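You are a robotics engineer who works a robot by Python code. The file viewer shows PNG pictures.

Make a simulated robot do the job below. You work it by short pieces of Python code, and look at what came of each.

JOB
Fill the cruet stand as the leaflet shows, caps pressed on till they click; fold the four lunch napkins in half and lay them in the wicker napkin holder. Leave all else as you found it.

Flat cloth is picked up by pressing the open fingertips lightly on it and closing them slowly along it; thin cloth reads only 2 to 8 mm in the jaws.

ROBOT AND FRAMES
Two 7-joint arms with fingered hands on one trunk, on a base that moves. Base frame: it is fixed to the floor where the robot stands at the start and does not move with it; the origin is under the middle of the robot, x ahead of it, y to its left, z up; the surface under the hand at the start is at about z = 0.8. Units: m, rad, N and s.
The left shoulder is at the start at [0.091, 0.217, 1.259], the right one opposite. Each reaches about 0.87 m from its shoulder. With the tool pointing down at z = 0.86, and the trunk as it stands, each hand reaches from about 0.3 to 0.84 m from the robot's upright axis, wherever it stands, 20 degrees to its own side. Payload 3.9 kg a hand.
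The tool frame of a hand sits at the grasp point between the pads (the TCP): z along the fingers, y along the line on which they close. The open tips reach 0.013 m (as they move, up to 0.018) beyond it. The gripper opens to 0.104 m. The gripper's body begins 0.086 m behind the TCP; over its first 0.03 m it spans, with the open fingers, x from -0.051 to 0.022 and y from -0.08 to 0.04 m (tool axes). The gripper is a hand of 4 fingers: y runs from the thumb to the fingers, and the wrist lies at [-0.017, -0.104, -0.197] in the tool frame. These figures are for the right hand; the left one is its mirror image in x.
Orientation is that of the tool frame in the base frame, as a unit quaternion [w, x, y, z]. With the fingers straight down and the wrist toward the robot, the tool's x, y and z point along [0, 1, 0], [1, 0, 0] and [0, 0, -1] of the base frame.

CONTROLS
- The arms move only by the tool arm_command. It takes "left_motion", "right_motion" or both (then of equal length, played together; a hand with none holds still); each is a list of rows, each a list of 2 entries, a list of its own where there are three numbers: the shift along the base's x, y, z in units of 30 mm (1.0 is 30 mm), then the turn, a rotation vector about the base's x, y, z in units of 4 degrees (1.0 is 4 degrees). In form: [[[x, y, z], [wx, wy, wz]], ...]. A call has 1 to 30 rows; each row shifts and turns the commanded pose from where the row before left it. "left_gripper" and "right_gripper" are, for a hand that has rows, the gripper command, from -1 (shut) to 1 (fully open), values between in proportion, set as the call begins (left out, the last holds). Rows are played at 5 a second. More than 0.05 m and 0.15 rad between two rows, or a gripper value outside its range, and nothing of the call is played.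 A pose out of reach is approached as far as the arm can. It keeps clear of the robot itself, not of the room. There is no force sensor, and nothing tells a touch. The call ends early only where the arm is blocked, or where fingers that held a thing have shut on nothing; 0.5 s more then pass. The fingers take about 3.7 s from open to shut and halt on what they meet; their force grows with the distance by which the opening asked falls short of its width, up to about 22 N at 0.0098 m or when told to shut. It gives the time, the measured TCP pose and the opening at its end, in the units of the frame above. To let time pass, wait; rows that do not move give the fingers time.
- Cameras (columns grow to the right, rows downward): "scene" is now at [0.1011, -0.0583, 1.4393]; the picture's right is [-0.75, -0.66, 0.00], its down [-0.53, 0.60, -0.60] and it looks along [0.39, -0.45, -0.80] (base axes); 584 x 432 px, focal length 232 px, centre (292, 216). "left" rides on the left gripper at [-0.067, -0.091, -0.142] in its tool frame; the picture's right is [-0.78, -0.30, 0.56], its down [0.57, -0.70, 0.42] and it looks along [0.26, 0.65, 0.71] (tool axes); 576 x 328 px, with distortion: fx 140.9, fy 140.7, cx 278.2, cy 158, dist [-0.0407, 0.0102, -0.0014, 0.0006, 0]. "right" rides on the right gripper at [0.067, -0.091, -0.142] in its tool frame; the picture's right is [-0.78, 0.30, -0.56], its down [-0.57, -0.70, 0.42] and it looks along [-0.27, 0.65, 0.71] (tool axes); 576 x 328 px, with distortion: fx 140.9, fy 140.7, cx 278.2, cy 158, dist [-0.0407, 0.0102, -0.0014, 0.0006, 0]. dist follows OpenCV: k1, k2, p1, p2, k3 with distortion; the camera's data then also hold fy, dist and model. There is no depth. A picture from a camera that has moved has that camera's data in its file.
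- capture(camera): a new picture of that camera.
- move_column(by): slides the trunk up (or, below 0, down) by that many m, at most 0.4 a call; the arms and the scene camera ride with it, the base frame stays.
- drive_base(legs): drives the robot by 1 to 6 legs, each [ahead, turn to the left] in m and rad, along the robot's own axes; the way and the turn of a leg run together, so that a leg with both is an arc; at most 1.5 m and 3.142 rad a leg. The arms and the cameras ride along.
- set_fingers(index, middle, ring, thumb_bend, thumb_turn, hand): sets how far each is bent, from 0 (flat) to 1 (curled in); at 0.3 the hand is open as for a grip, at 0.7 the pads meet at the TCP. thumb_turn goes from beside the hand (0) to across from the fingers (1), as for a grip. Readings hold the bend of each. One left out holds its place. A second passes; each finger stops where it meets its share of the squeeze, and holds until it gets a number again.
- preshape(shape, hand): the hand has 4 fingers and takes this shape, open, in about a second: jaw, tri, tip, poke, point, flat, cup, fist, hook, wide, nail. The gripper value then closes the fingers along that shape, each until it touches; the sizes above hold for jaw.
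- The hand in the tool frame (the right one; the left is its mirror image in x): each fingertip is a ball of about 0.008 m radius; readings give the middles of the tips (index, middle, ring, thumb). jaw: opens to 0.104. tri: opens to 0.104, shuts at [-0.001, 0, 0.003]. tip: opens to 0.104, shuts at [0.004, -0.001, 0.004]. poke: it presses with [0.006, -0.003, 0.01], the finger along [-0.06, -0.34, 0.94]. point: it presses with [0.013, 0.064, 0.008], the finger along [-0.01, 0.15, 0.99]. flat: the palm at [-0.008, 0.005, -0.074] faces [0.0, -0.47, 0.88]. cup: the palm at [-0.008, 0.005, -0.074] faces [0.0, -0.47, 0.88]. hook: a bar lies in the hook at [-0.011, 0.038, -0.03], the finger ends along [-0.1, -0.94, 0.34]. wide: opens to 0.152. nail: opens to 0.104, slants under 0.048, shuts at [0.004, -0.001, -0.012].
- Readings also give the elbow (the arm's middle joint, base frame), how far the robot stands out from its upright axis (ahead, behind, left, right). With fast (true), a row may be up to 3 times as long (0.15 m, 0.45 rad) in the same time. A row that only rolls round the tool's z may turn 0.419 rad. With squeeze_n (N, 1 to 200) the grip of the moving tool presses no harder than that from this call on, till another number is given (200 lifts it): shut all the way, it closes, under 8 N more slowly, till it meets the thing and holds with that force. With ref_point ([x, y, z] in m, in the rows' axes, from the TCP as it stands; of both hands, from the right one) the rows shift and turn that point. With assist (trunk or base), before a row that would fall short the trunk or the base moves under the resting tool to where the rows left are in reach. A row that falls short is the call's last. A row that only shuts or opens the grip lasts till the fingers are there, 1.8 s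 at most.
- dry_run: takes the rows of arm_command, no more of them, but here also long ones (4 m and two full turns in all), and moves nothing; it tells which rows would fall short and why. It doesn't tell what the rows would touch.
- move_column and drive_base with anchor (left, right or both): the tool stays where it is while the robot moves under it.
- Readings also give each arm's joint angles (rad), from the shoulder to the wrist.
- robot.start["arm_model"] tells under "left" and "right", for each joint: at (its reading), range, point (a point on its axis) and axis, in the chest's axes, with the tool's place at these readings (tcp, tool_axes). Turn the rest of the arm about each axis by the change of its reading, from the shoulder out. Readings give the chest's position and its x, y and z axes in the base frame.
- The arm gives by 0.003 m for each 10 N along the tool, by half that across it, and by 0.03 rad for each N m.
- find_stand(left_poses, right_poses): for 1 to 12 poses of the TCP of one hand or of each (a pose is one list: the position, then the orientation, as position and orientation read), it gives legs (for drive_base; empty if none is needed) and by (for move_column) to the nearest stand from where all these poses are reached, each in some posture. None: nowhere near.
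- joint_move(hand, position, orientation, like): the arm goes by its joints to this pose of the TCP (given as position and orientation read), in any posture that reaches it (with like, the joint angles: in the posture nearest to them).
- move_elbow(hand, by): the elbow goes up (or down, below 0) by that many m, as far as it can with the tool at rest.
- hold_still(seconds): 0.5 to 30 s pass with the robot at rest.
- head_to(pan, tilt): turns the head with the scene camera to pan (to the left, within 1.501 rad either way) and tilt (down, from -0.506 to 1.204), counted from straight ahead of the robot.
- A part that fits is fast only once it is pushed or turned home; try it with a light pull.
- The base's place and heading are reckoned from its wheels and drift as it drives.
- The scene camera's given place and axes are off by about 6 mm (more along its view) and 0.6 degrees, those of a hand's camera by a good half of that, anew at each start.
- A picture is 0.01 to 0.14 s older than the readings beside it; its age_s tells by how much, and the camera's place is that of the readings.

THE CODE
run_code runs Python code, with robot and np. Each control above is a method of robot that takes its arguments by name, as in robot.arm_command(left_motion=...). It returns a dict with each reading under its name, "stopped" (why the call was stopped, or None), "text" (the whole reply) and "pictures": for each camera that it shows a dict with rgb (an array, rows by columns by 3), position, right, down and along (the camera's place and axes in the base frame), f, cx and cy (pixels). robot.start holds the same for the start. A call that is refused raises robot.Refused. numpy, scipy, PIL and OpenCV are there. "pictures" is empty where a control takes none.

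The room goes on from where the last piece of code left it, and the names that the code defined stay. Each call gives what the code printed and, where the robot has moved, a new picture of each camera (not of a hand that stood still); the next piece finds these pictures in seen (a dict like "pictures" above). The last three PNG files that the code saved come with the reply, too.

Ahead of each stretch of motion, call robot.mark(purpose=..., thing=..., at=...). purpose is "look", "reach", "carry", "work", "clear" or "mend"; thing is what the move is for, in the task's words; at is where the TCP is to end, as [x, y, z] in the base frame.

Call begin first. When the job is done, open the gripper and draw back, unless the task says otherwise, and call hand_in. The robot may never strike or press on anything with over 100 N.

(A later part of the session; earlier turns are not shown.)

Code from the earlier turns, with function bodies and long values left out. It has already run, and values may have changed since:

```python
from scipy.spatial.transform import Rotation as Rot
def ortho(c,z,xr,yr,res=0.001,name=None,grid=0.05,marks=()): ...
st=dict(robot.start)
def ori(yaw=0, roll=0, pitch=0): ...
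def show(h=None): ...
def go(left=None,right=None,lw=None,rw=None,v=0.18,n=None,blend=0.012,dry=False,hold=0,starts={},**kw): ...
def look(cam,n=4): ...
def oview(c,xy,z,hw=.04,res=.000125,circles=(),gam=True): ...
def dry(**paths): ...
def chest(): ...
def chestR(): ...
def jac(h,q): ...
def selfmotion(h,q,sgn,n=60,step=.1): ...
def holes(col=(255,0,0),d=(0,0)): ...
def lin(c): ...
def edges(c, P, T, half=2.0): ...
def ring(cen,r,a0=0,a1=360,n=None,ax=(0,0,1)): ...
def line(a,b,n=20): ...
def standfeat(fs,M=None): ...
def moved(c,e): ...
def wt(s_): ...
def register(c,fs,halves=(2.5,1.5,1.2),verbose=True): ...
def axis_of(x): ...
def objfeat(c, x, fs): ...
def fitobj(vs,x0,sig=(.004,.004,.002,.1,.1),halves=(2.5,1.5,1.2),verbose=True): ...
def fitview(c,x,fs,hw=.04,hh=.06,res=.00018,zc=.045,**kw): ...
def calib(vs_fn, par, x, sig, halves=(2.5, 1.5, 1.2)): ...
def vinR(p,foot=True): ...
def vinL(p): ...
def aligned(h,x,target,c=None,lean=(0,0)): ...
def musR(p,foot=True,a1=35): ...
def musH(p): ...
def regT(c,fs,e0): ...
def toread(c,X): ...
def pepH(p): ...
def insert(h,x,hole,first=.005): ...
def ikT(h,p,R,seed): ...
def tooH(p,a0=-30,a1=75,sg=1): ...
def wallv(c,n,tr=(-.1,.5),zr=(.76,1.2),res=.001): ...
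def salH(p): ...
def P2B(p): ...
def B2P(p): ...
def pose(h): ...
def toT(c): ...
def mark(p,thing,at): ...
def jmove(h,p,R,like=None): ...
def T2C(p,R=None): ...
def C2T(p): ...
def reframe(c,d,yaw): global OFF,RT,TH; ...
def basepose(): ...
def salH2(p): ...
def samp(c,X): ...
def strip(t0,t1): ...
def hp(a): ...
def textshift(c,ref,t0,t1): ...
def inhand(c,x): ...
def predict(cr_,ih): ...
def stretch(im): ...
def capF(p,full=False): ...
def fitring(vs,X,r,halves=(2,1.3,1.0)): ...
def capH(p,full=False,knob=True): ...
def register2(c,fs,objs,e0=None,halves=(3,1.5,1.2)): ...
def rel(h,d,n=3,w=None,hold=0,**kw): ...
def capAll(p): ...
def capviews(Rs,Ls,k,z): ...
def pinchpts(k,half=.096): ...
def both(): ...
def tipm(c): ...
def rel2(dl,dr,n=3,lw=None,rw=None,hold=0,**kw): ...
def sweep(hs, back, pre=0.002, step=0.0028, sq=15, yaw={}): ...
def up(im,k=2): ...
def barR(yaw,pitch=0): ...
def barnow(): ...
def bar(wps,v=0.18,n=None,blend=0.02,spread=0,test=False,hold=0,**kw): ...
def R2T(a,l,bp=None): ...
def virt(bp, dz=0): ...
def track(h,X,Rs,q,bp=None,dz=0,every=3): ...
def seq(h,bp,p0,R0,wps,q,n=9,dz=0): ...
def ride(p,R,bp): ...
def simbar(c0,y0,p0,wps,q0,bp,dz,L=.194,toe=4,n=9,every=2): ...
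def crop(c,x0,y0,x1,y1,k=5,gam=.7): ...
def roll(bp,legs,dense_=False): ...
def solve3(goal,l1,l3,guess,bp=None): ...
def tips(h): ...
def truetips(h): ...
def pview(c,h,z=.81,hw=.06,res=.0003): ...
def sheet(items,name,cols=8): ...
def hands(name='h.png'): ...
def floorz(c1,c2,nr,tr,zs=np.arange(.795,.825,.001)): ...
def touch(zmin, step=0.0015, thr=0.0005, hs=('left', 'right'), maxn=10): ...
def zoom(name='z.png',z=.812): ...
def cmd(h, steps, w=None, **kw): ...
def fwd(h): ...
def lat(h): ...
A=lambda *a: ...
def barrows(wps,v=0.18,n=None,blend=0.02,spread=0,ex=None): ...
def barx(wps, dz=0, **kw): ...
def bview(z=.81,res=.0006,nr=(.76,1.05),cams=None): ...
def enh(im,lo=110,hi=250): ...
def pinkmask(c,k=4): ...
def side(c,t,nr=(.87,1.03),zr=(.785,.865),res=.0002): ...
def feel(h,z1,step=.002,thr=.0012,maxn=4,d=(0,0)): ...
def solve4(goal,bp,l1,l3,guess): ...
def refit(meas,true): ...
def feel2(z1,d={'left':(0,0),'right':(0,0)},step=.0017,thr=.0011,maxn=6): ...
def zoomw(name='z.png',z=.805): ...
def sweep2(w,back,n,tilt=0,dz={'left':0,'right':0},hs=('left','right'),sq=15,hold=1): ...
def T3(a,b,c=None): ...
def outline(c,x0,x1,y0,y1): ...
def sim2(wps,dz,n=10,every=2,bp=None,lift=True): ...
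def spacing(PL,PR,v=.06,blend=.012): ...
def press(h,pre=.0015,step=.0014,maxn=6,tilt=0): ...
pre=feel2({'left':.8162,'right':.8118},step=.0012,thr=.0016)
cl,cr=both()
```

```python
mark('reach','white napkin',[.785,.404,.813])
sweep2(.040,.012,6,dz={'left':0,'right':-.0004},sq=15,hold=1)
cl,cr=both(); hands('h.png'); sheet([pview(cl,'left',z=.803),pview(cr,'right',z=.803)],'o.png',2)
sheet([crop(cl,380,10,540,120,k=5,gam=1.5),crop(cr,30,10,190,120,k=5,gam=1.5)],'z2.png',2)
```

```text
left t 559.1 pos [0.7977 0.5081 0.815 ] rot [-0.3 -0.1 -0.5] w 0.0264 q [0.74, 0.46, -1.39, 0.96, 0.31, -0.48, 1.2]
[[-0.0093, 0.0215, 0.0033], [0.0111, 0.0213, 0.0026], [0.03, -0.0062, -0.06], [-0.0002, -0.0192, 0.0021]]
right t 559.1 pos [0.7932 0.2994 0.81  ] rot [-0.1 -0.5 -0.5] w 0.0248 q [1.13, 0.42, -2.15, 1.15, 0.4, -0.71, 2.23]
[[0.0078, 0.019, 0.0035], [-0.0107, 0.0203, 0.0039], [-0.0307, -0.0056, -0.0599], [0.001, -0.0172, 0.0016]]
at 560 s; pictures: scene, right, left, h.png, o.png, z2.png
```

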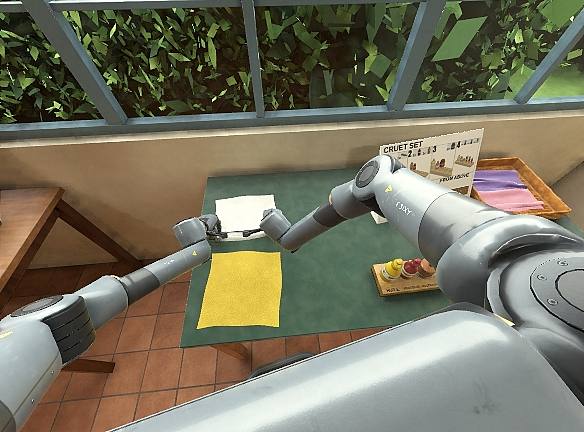

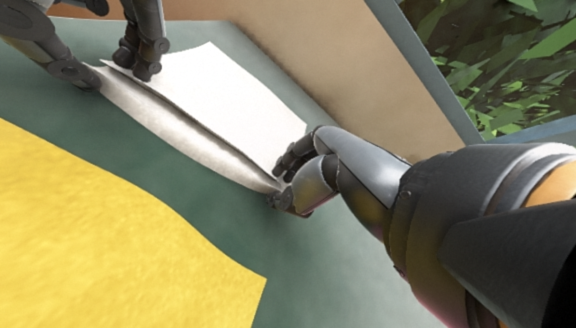

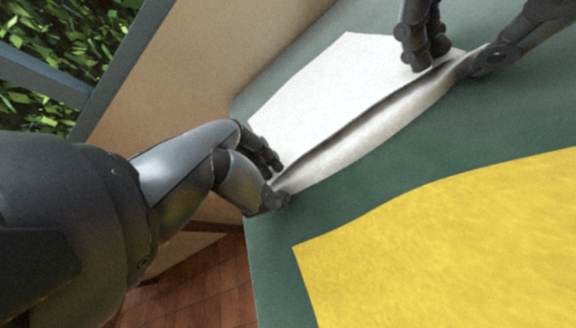

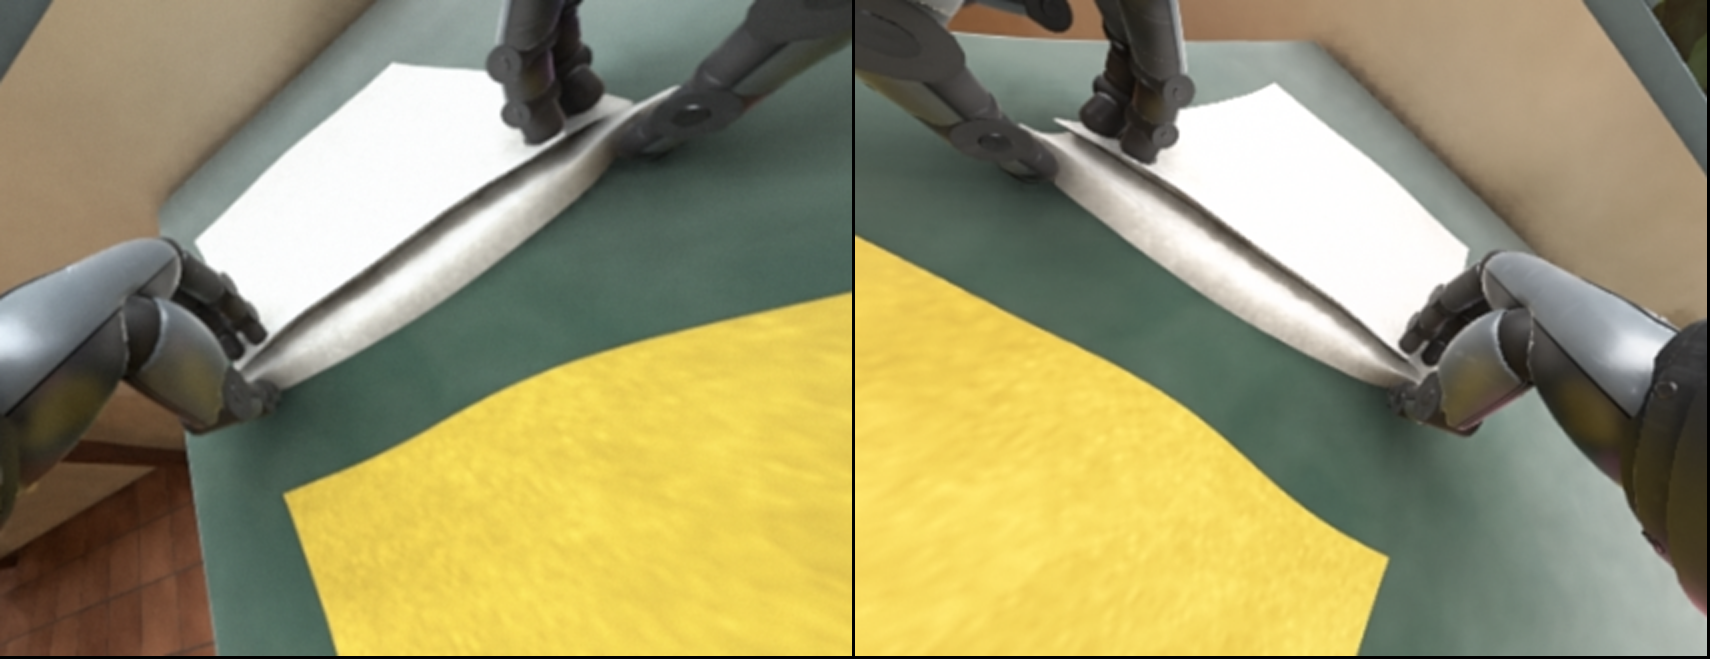

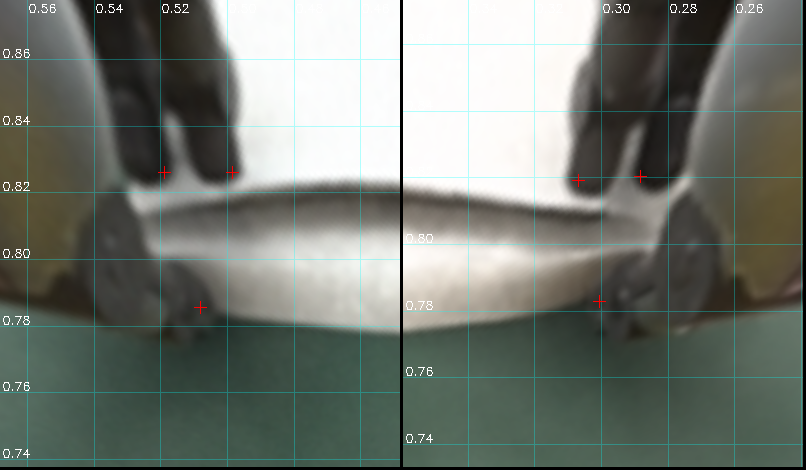

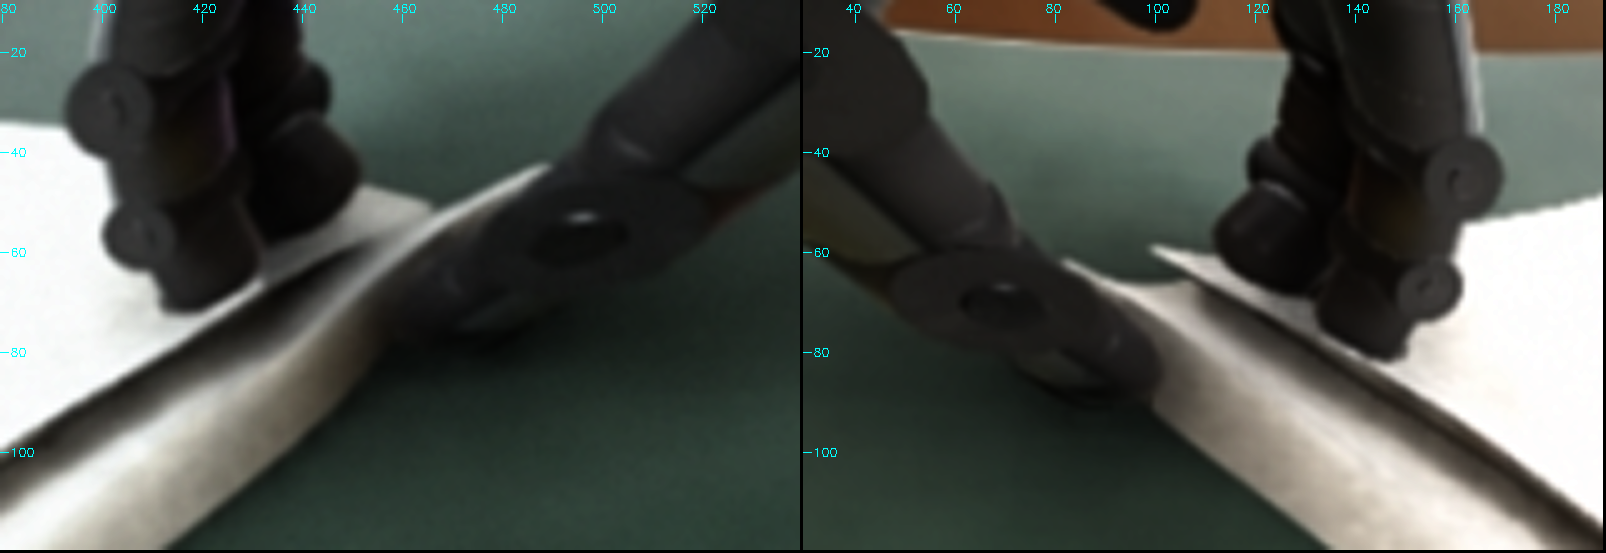

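```python
def stepover(w1=.012,ang=-16,lift=.0035,hs=('left','right'),pre=.0008):
    S={h:(pose(h),np.array(st[h+'_fingertips'])[3],st[h+'_width']) for h in hs}
    def place(h,w,a,dz):
        (p,R),th,w0=S[h]; X=p+R@th; R1=Rot.from_rotvec(lat(h)*np.radians(a)).as_matrix()@R
        th1=np.array([0,-(w/2+.008),.003]) if w is not None else th
        return X+[0,0,dz]-R1@th1,R1
    return S,place
S,place=stepover()
P1={h:place(h,None,-16,.0035) for h in S}; P2={h:place(h,.012,-16,.0035) for h in S}; P3={h:place(h,.012,0,.0015) for h in S}
for h in S: print(h,P1[h][0],P2[h][0],P3[h][0])
go(left=[P1['left']],right=[P1['right']],n=3)
go(left=[P2['left']],right=[P2['right']],lw=.012,rw=.012,n=3,hold=1)
cl,cr=both(); hands('h.png')
sheet([crop(cl,380,10,540,120,k=5,gam=1.5),crop(cr,30,10,190,120,k=5,gam=1.5)],'z2.png',2); print(tips('left'),tips('right'))
```

```text
left [0.79635526 0.50808625 0.82370938] [0.79110741 0.50793981 0.8231361 ] [0.79248097 0.50792709 0.81739499]
right [0.79200295 0.29943523 0.81816891] [0.78854674 0.30046868 0.81860087] [0.78994915 0.3004557  0.81287049]
left t 561.2 pos [0.7964 0.5085 0.8225] rot [  0.1 -16.   -0.5] w 0.0364 q [0.48, 0.42, -1.04, 0.93, -0.57, -0.35, 1.61]
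right t 561.2 pos [0.7909 0.2989 0.8174] rot [ -0.1 -16.1  -0.5] w 0.034 q [1.03, 0.42, -2.12, 1.16, 0.03, -0.96, 2.45]
left t 562.6 pos [0.7906 0.5078 0.8215] rot [ -0.4 -15.9  -0.5] w 0.0112 q [0.46, 0.43, -1.04, 0.96, -0.57, -0.35, 1.61]
right t 562.6 pos [0.7886 0.2999 0.8173] rot [ -0.1 -16.6  -0.4] w 0.0104 q [1.03, 0.42, -2.12, 1.16, 0.02, -0.98, 2.45]
[[0.80016164 0.50014427 0.82128733]
 [0.80242764 0.51832698 0.82187405]
 [0.76935175 0.53857031 0.87266739]
 [0.78350738 0.50798677 0.8179138 ]] [[0.79808035 0.3077818  0.81862603]
 [0.79656193 0.28899439 0.81939244]
 [0.76351675 0.26993243 0.87390462]
 [0.78536065 0.30108178 0.81737346]]
at 563 s; pictures: scene, right, left, h.png, z2.png
```

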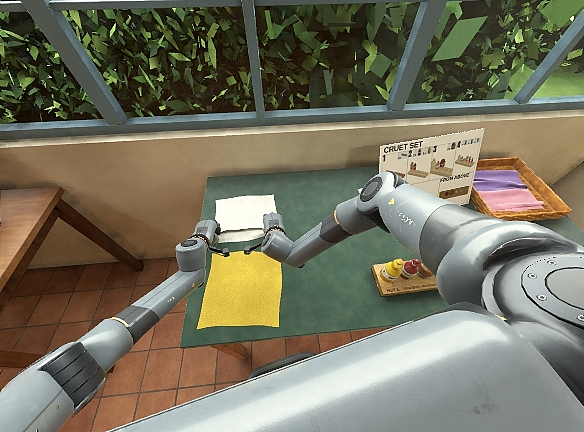

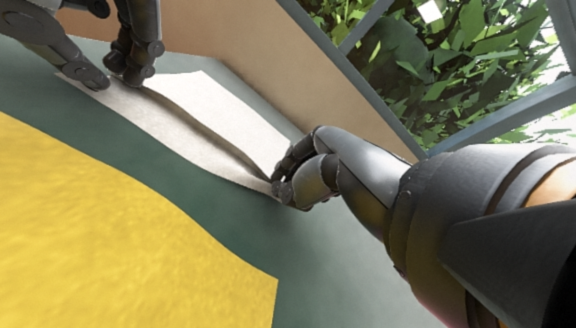

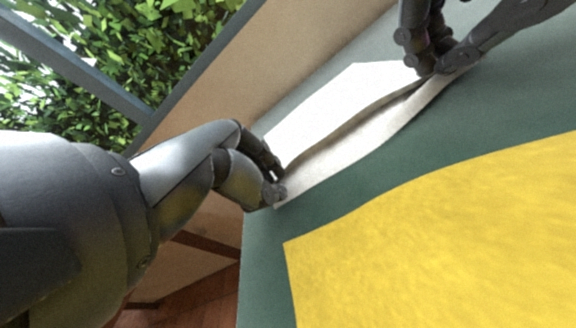

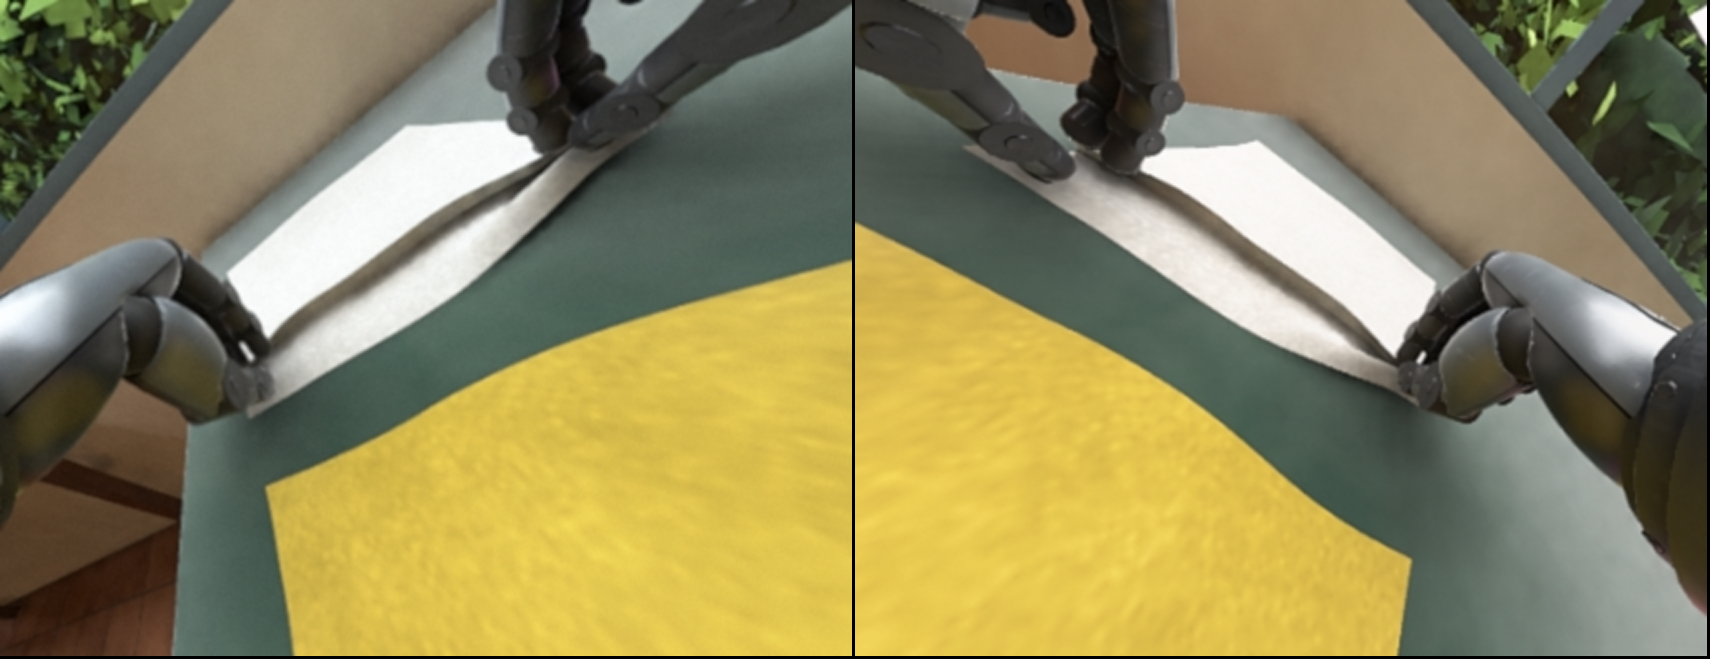

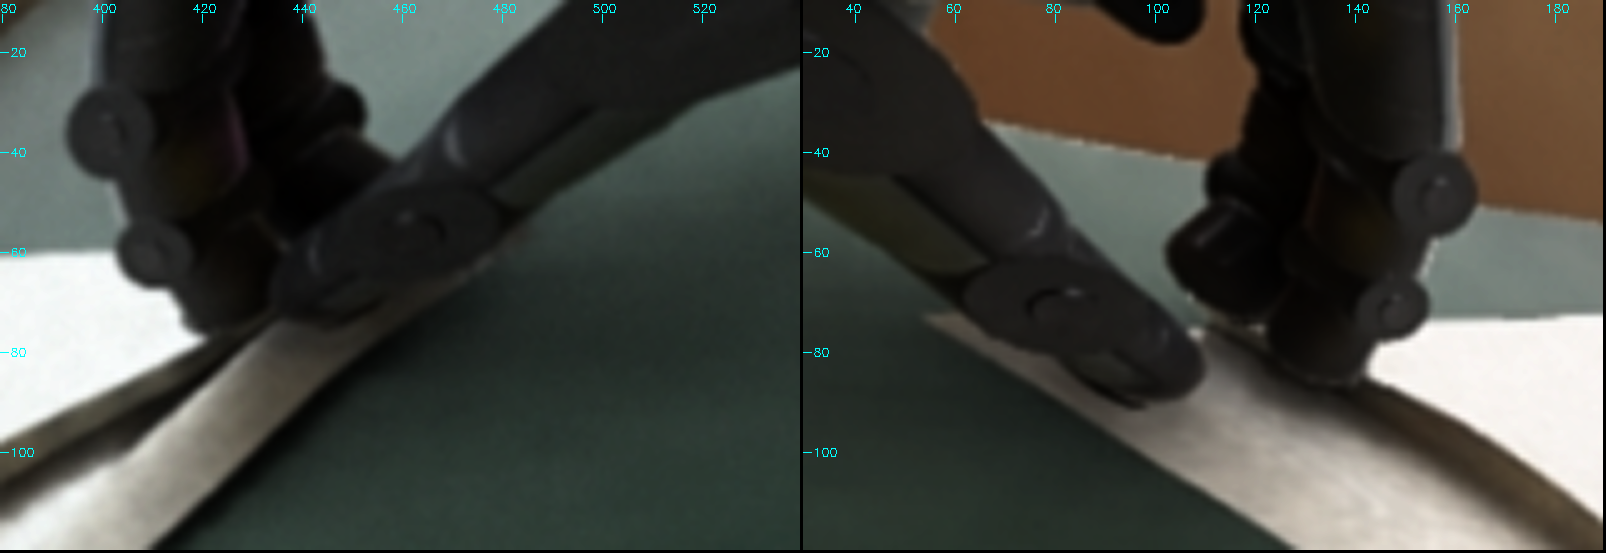

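```python
mark('mend','white napkin',[.795,.404,.835])
go(left=[([.791,.508,.834],ori(-.5,0,-10)),([.796,.509,.840],ori(-.5,0,-.3))],right=[([.789,.300,.830],ori(-.5,0,-10)),([.791,.299,.836],ori(-.5,0,-.3))],lw=.045,rw=.045,n=5,blend=.004,hold=1)
cl,cr=both(); hands('h.png'); cs=look('scene',3)
def g15(im): return (255*(im/255.)**2).astype(np.uint8)
sheet([g15(ortho(c,.803,(.73,1.04),(.26,.55),.0005,grid=.02)) for c in(cl,cr)],'o.png',2)
sheet([crop(cl,380,30,540,140,k=5,gam=1.5),crop(cr,30,30,190,140,k=5,gam=1.5)],'z2.png',2)
```

```text
left t 564.4 pos [0.7949 0.5095 0.8404] rot [ 0.2 -0.4 -0.7] w 0.0448 q [0.75, 0.55, -1.38, 1.11, 0.31, -0.56, 1.21]
right t 564.4 pos [0.791  0.2994 0.836 ] rot [-0.1 -0.5 -0.5] w 0.0436 q [1.14, 0.5, -2.06, 1.28, 0.39, -0.79, 2.16]
at 564 s; pictures: scene, right, left, h.png, o.png, z2.png
```

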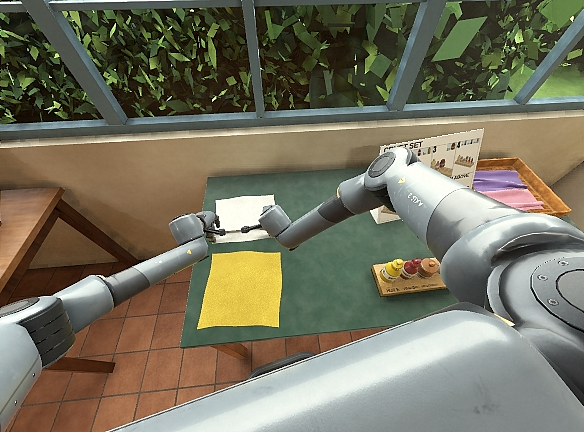

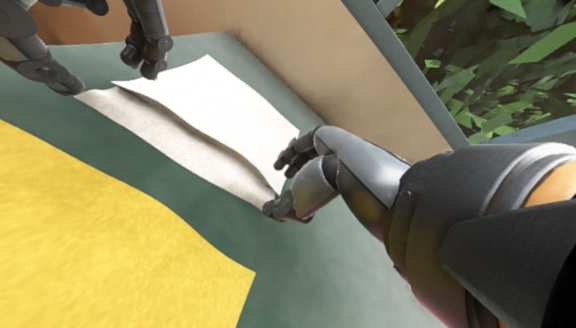

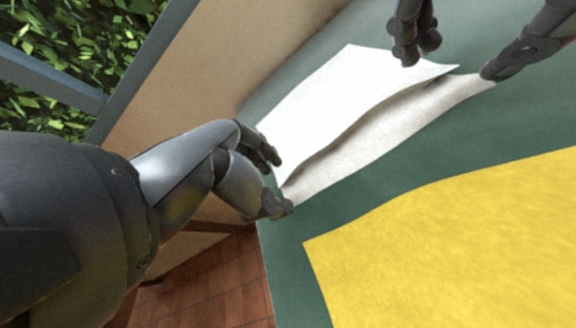

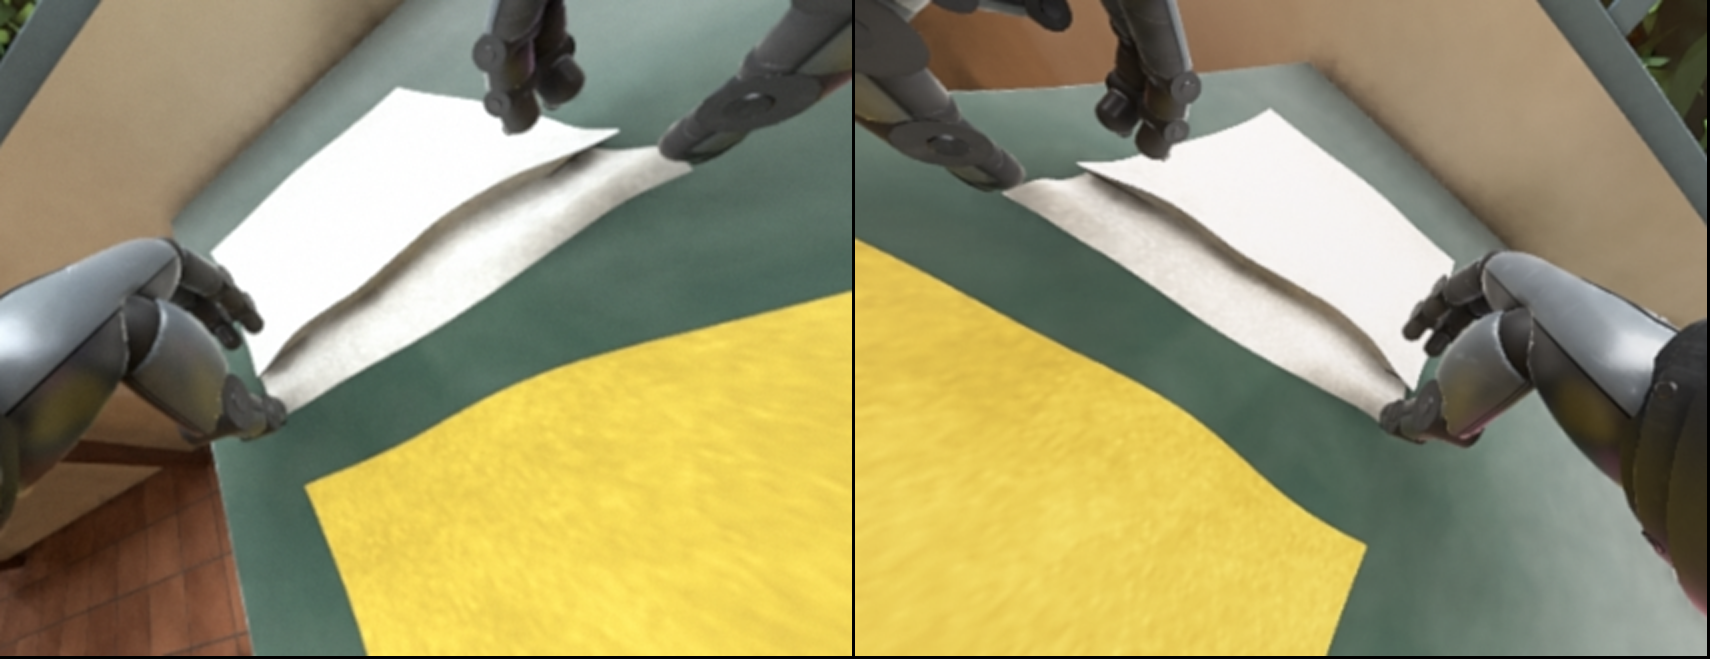

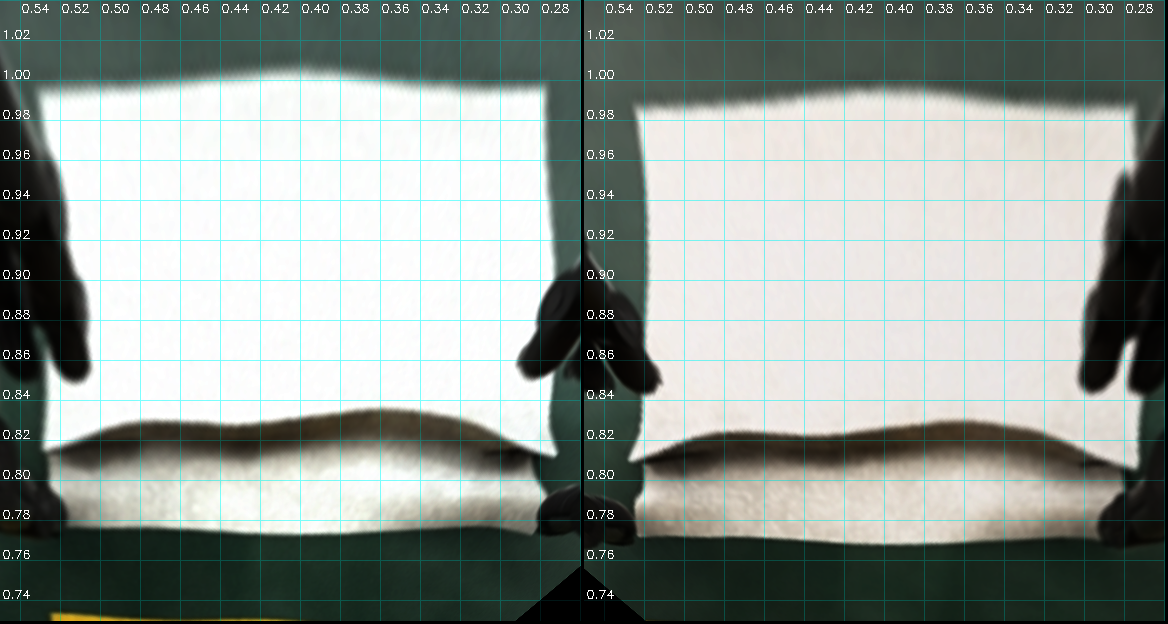

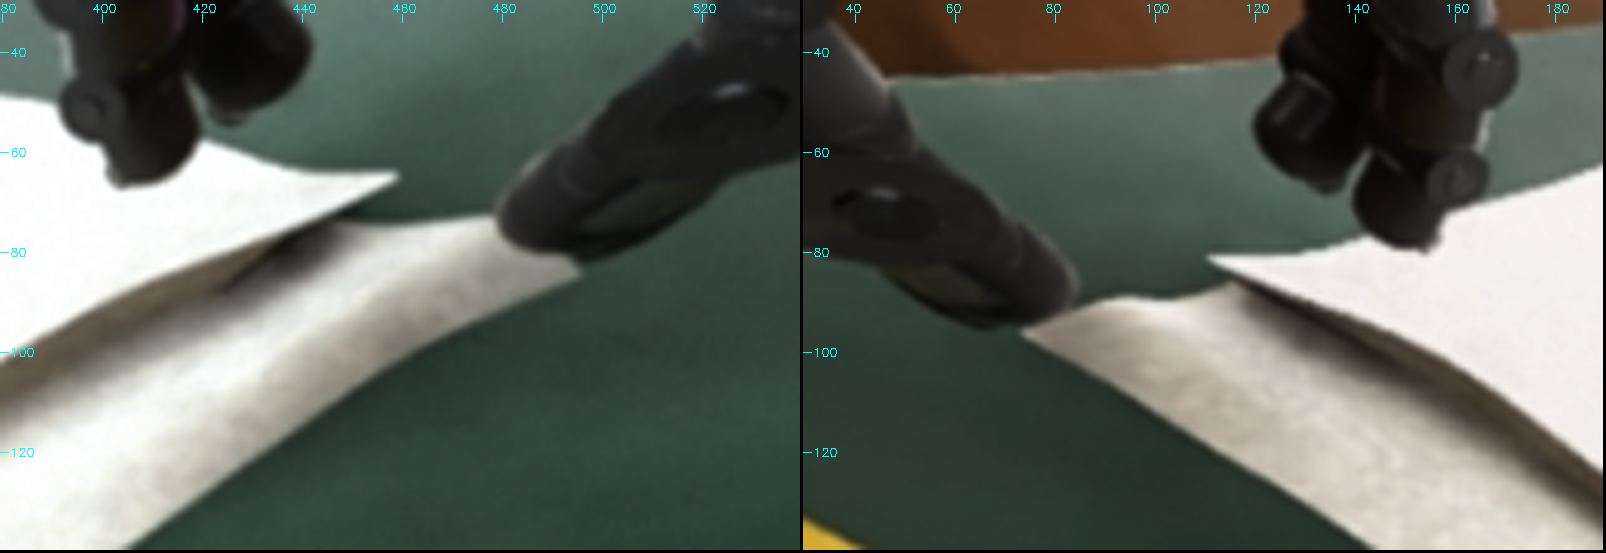

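```python
mark('reach','white napkin',[.785,.404,.815])
go(left=[([.788,.509,.822],ori(-.5,0,-2.5))],right=[([.7815,.299,.8175],ori(-.5,0,-2.5))],lw=.029,rw=.029,n=4,hold=1)
pre=feel2({'left':.8182,'right':.8138},step=.0012,thr=.0012); print(pre); show(); print(tips('left')[[0,1,3]],tips('right')[[0,1,3]])
cl,cr=both(); sheet([g15(pview(cl,'left',z=.803)),g15(pview(cr,'right',z=.803))],'o.png',2)
sheet([crop(cl,380,20,540,130,k=5,gam=1.5),crop(cr,30,20,190,130,k=5,gam=1.5)],'z2.png',2)
```

```text
left t 565.8 pos [0.7884 0.5092 0.8216] rot [-0.  -2.2 -0.3] w 0.0292 q [0.69, 0.51, -1.35, 1.05, 0.18, -0.51, 1.28]
right t 565.8 pos [0.7815 0.2989 0.8173] rot [ 0.1 -2.5 -0.5] w 0.0304 q [1.08, 0.47, -2.06, 1.23, 0.29, -0.8, 2.22]
start {'left': np.float64(0.8188), 'right': np.float64(0.8142)}
 left 0.8176 held 0.0003 right 0.8130 held 0.0002
 left 0.8162 held 0.0001 right 0.8117 held 0.0001
 left 0.8161 held 0.0012 right 0.8118 held 0.0014
 left 0.8160 held 0.0023
{'left': np.float64(0.0023), 'right': np.float64(0.0014)}
left t 568.9 pos [0.7883 0.5089 0.816 ] rot [-0.1 -2.1 -0.3] w 0.0288 q [0.69, 0.49, -1.35, 1.02, 0.18, -0.5, 1.28]
right t 568.9 pos [0.7815 0.2992 0.8118] rot [ 0.2 -2.4 -0.5] w 0.0296 q [1.08, 0.45, -2.08, 1.2, 0.3, -0.78, 2.24]
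[[0.8108541  0.49949189 0.81314924]
 [0.81062099 0.51999537 0.81398768]
 [0.76528405 0.50851229 0.81265685]] [[0.80416265 0.30817198 0.81029243]
 [0.80324518 0.28788498 0.8085936 ]
 [0.758938   0.29889516 0.80783243]]
at 569 s; pictures: scene, right, left, o.png, z2.png
```

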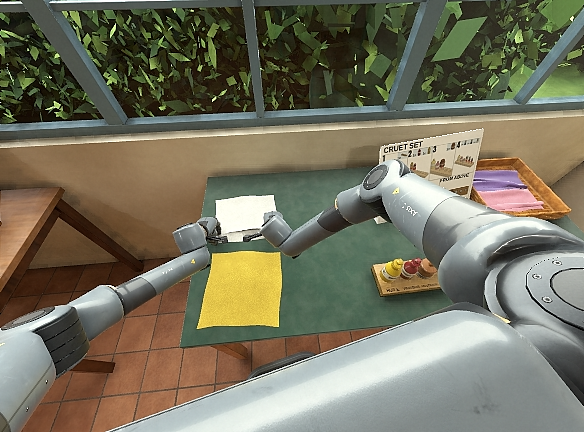

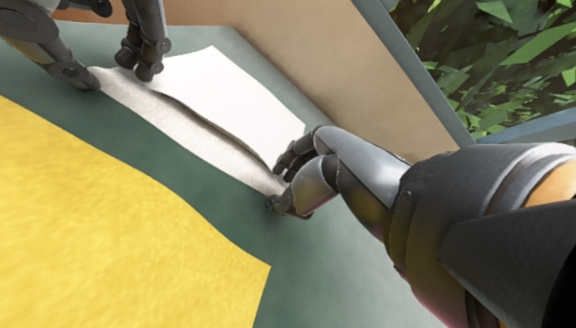

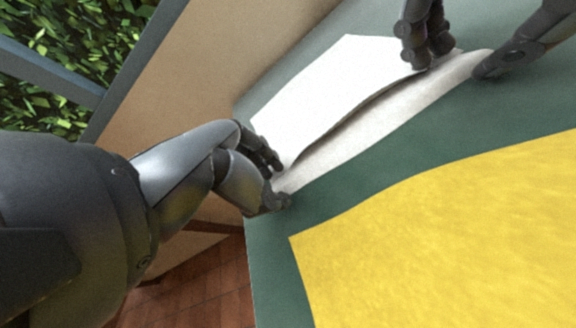

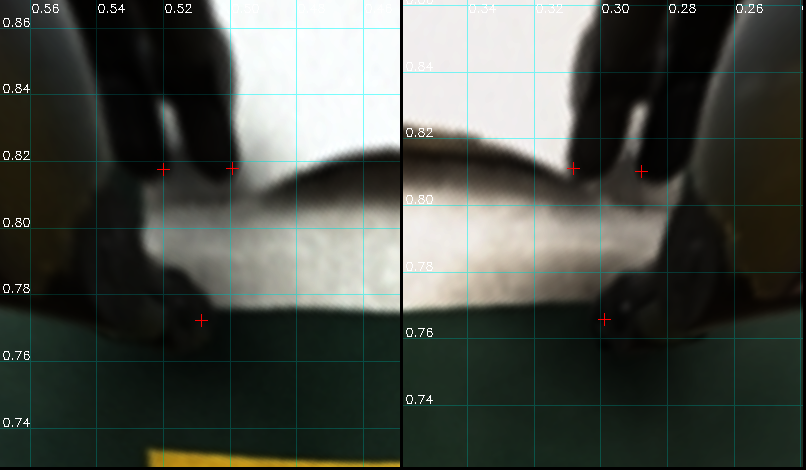

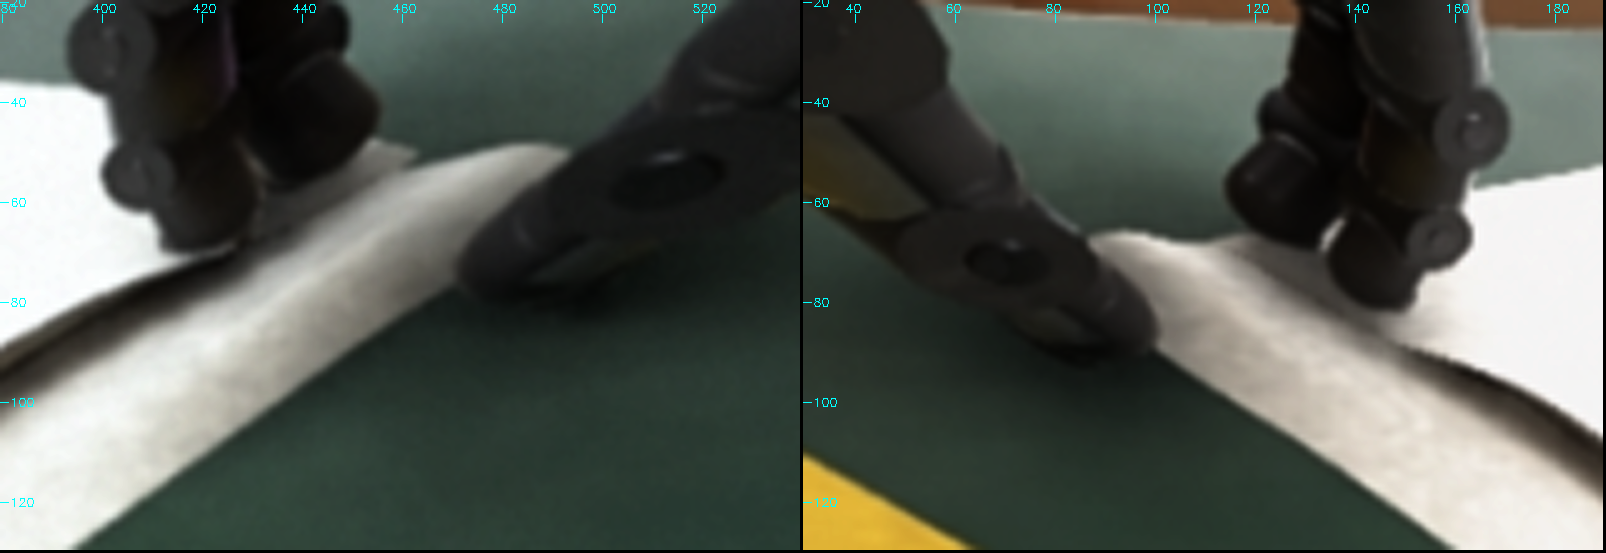

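```python
sweep2(0,.004,6,dz={'left':.0008,'right':0},sq=22,hold=2)
cl,cr=both(); Z1=[crop(cl,380,20,540,130,k=5,gam=1.5),crop(cr,30,20,190,130,k=5,gam=1.5)]
mark('carry','white napkin',[.79,.404,.853])
rel2([.008,0,.04],[.008,0,.04],n=5,hold=1); show()
cl,cr=both(); hands('h.png')
sheet(Z1+[crop(cl,380,20,540,130,k=5,gam=1.5),crop(cr,30,20,190,130,k=5,gam=1.5)],'z2.png',2)
```

```text
left t 571.0 pos [0.7838 0.509  0.8162] rot [-0.1 -2.5 -0.3] w 0.0 q [0.67, 0.5, -1.34, 1.04, 0.15, -0.5, 1.29]
[[-0.0079, 0.0034, 0.0033], [0.0118, 0.0017, 0.0041], [0.0303, -0.0075, -0.0549], [0.0012, -0.0067, 0.0041]]
right t 571.0 pos [0.7767 0.2992 0.8113] rot [ 0.2 -2.4 -0.4] w 0.0 q [1.08, 0.46, -2.08, 1.22, 0.29, -0.8, 2.24]
[[0.0077, 0.0026, 0.0044], [-0.0112, -0.0009, 0.0036], [-0.0301, -0.0075, -0.0573], [-0.0008, -0.0052, 0.0032]]
left t 572.9 pos [0.7931 0.5089 0.8549] rot [-0.2 -2.6 -0.3] w 0.0 q [0.73, 0.59, -1.36, 1.2, 0.23, -0.58, 1.27]
right t 572.9 pos [0.7859 0.2994 0.8504] rot [ 0.2 -2.4 -0.5] w 0.0 q [1.16, 0.54, -2.07, 1.36, 0.34, -0.84, 2.21]
at 574 s; pictures: scene, right, left, h.png, z2.png
```

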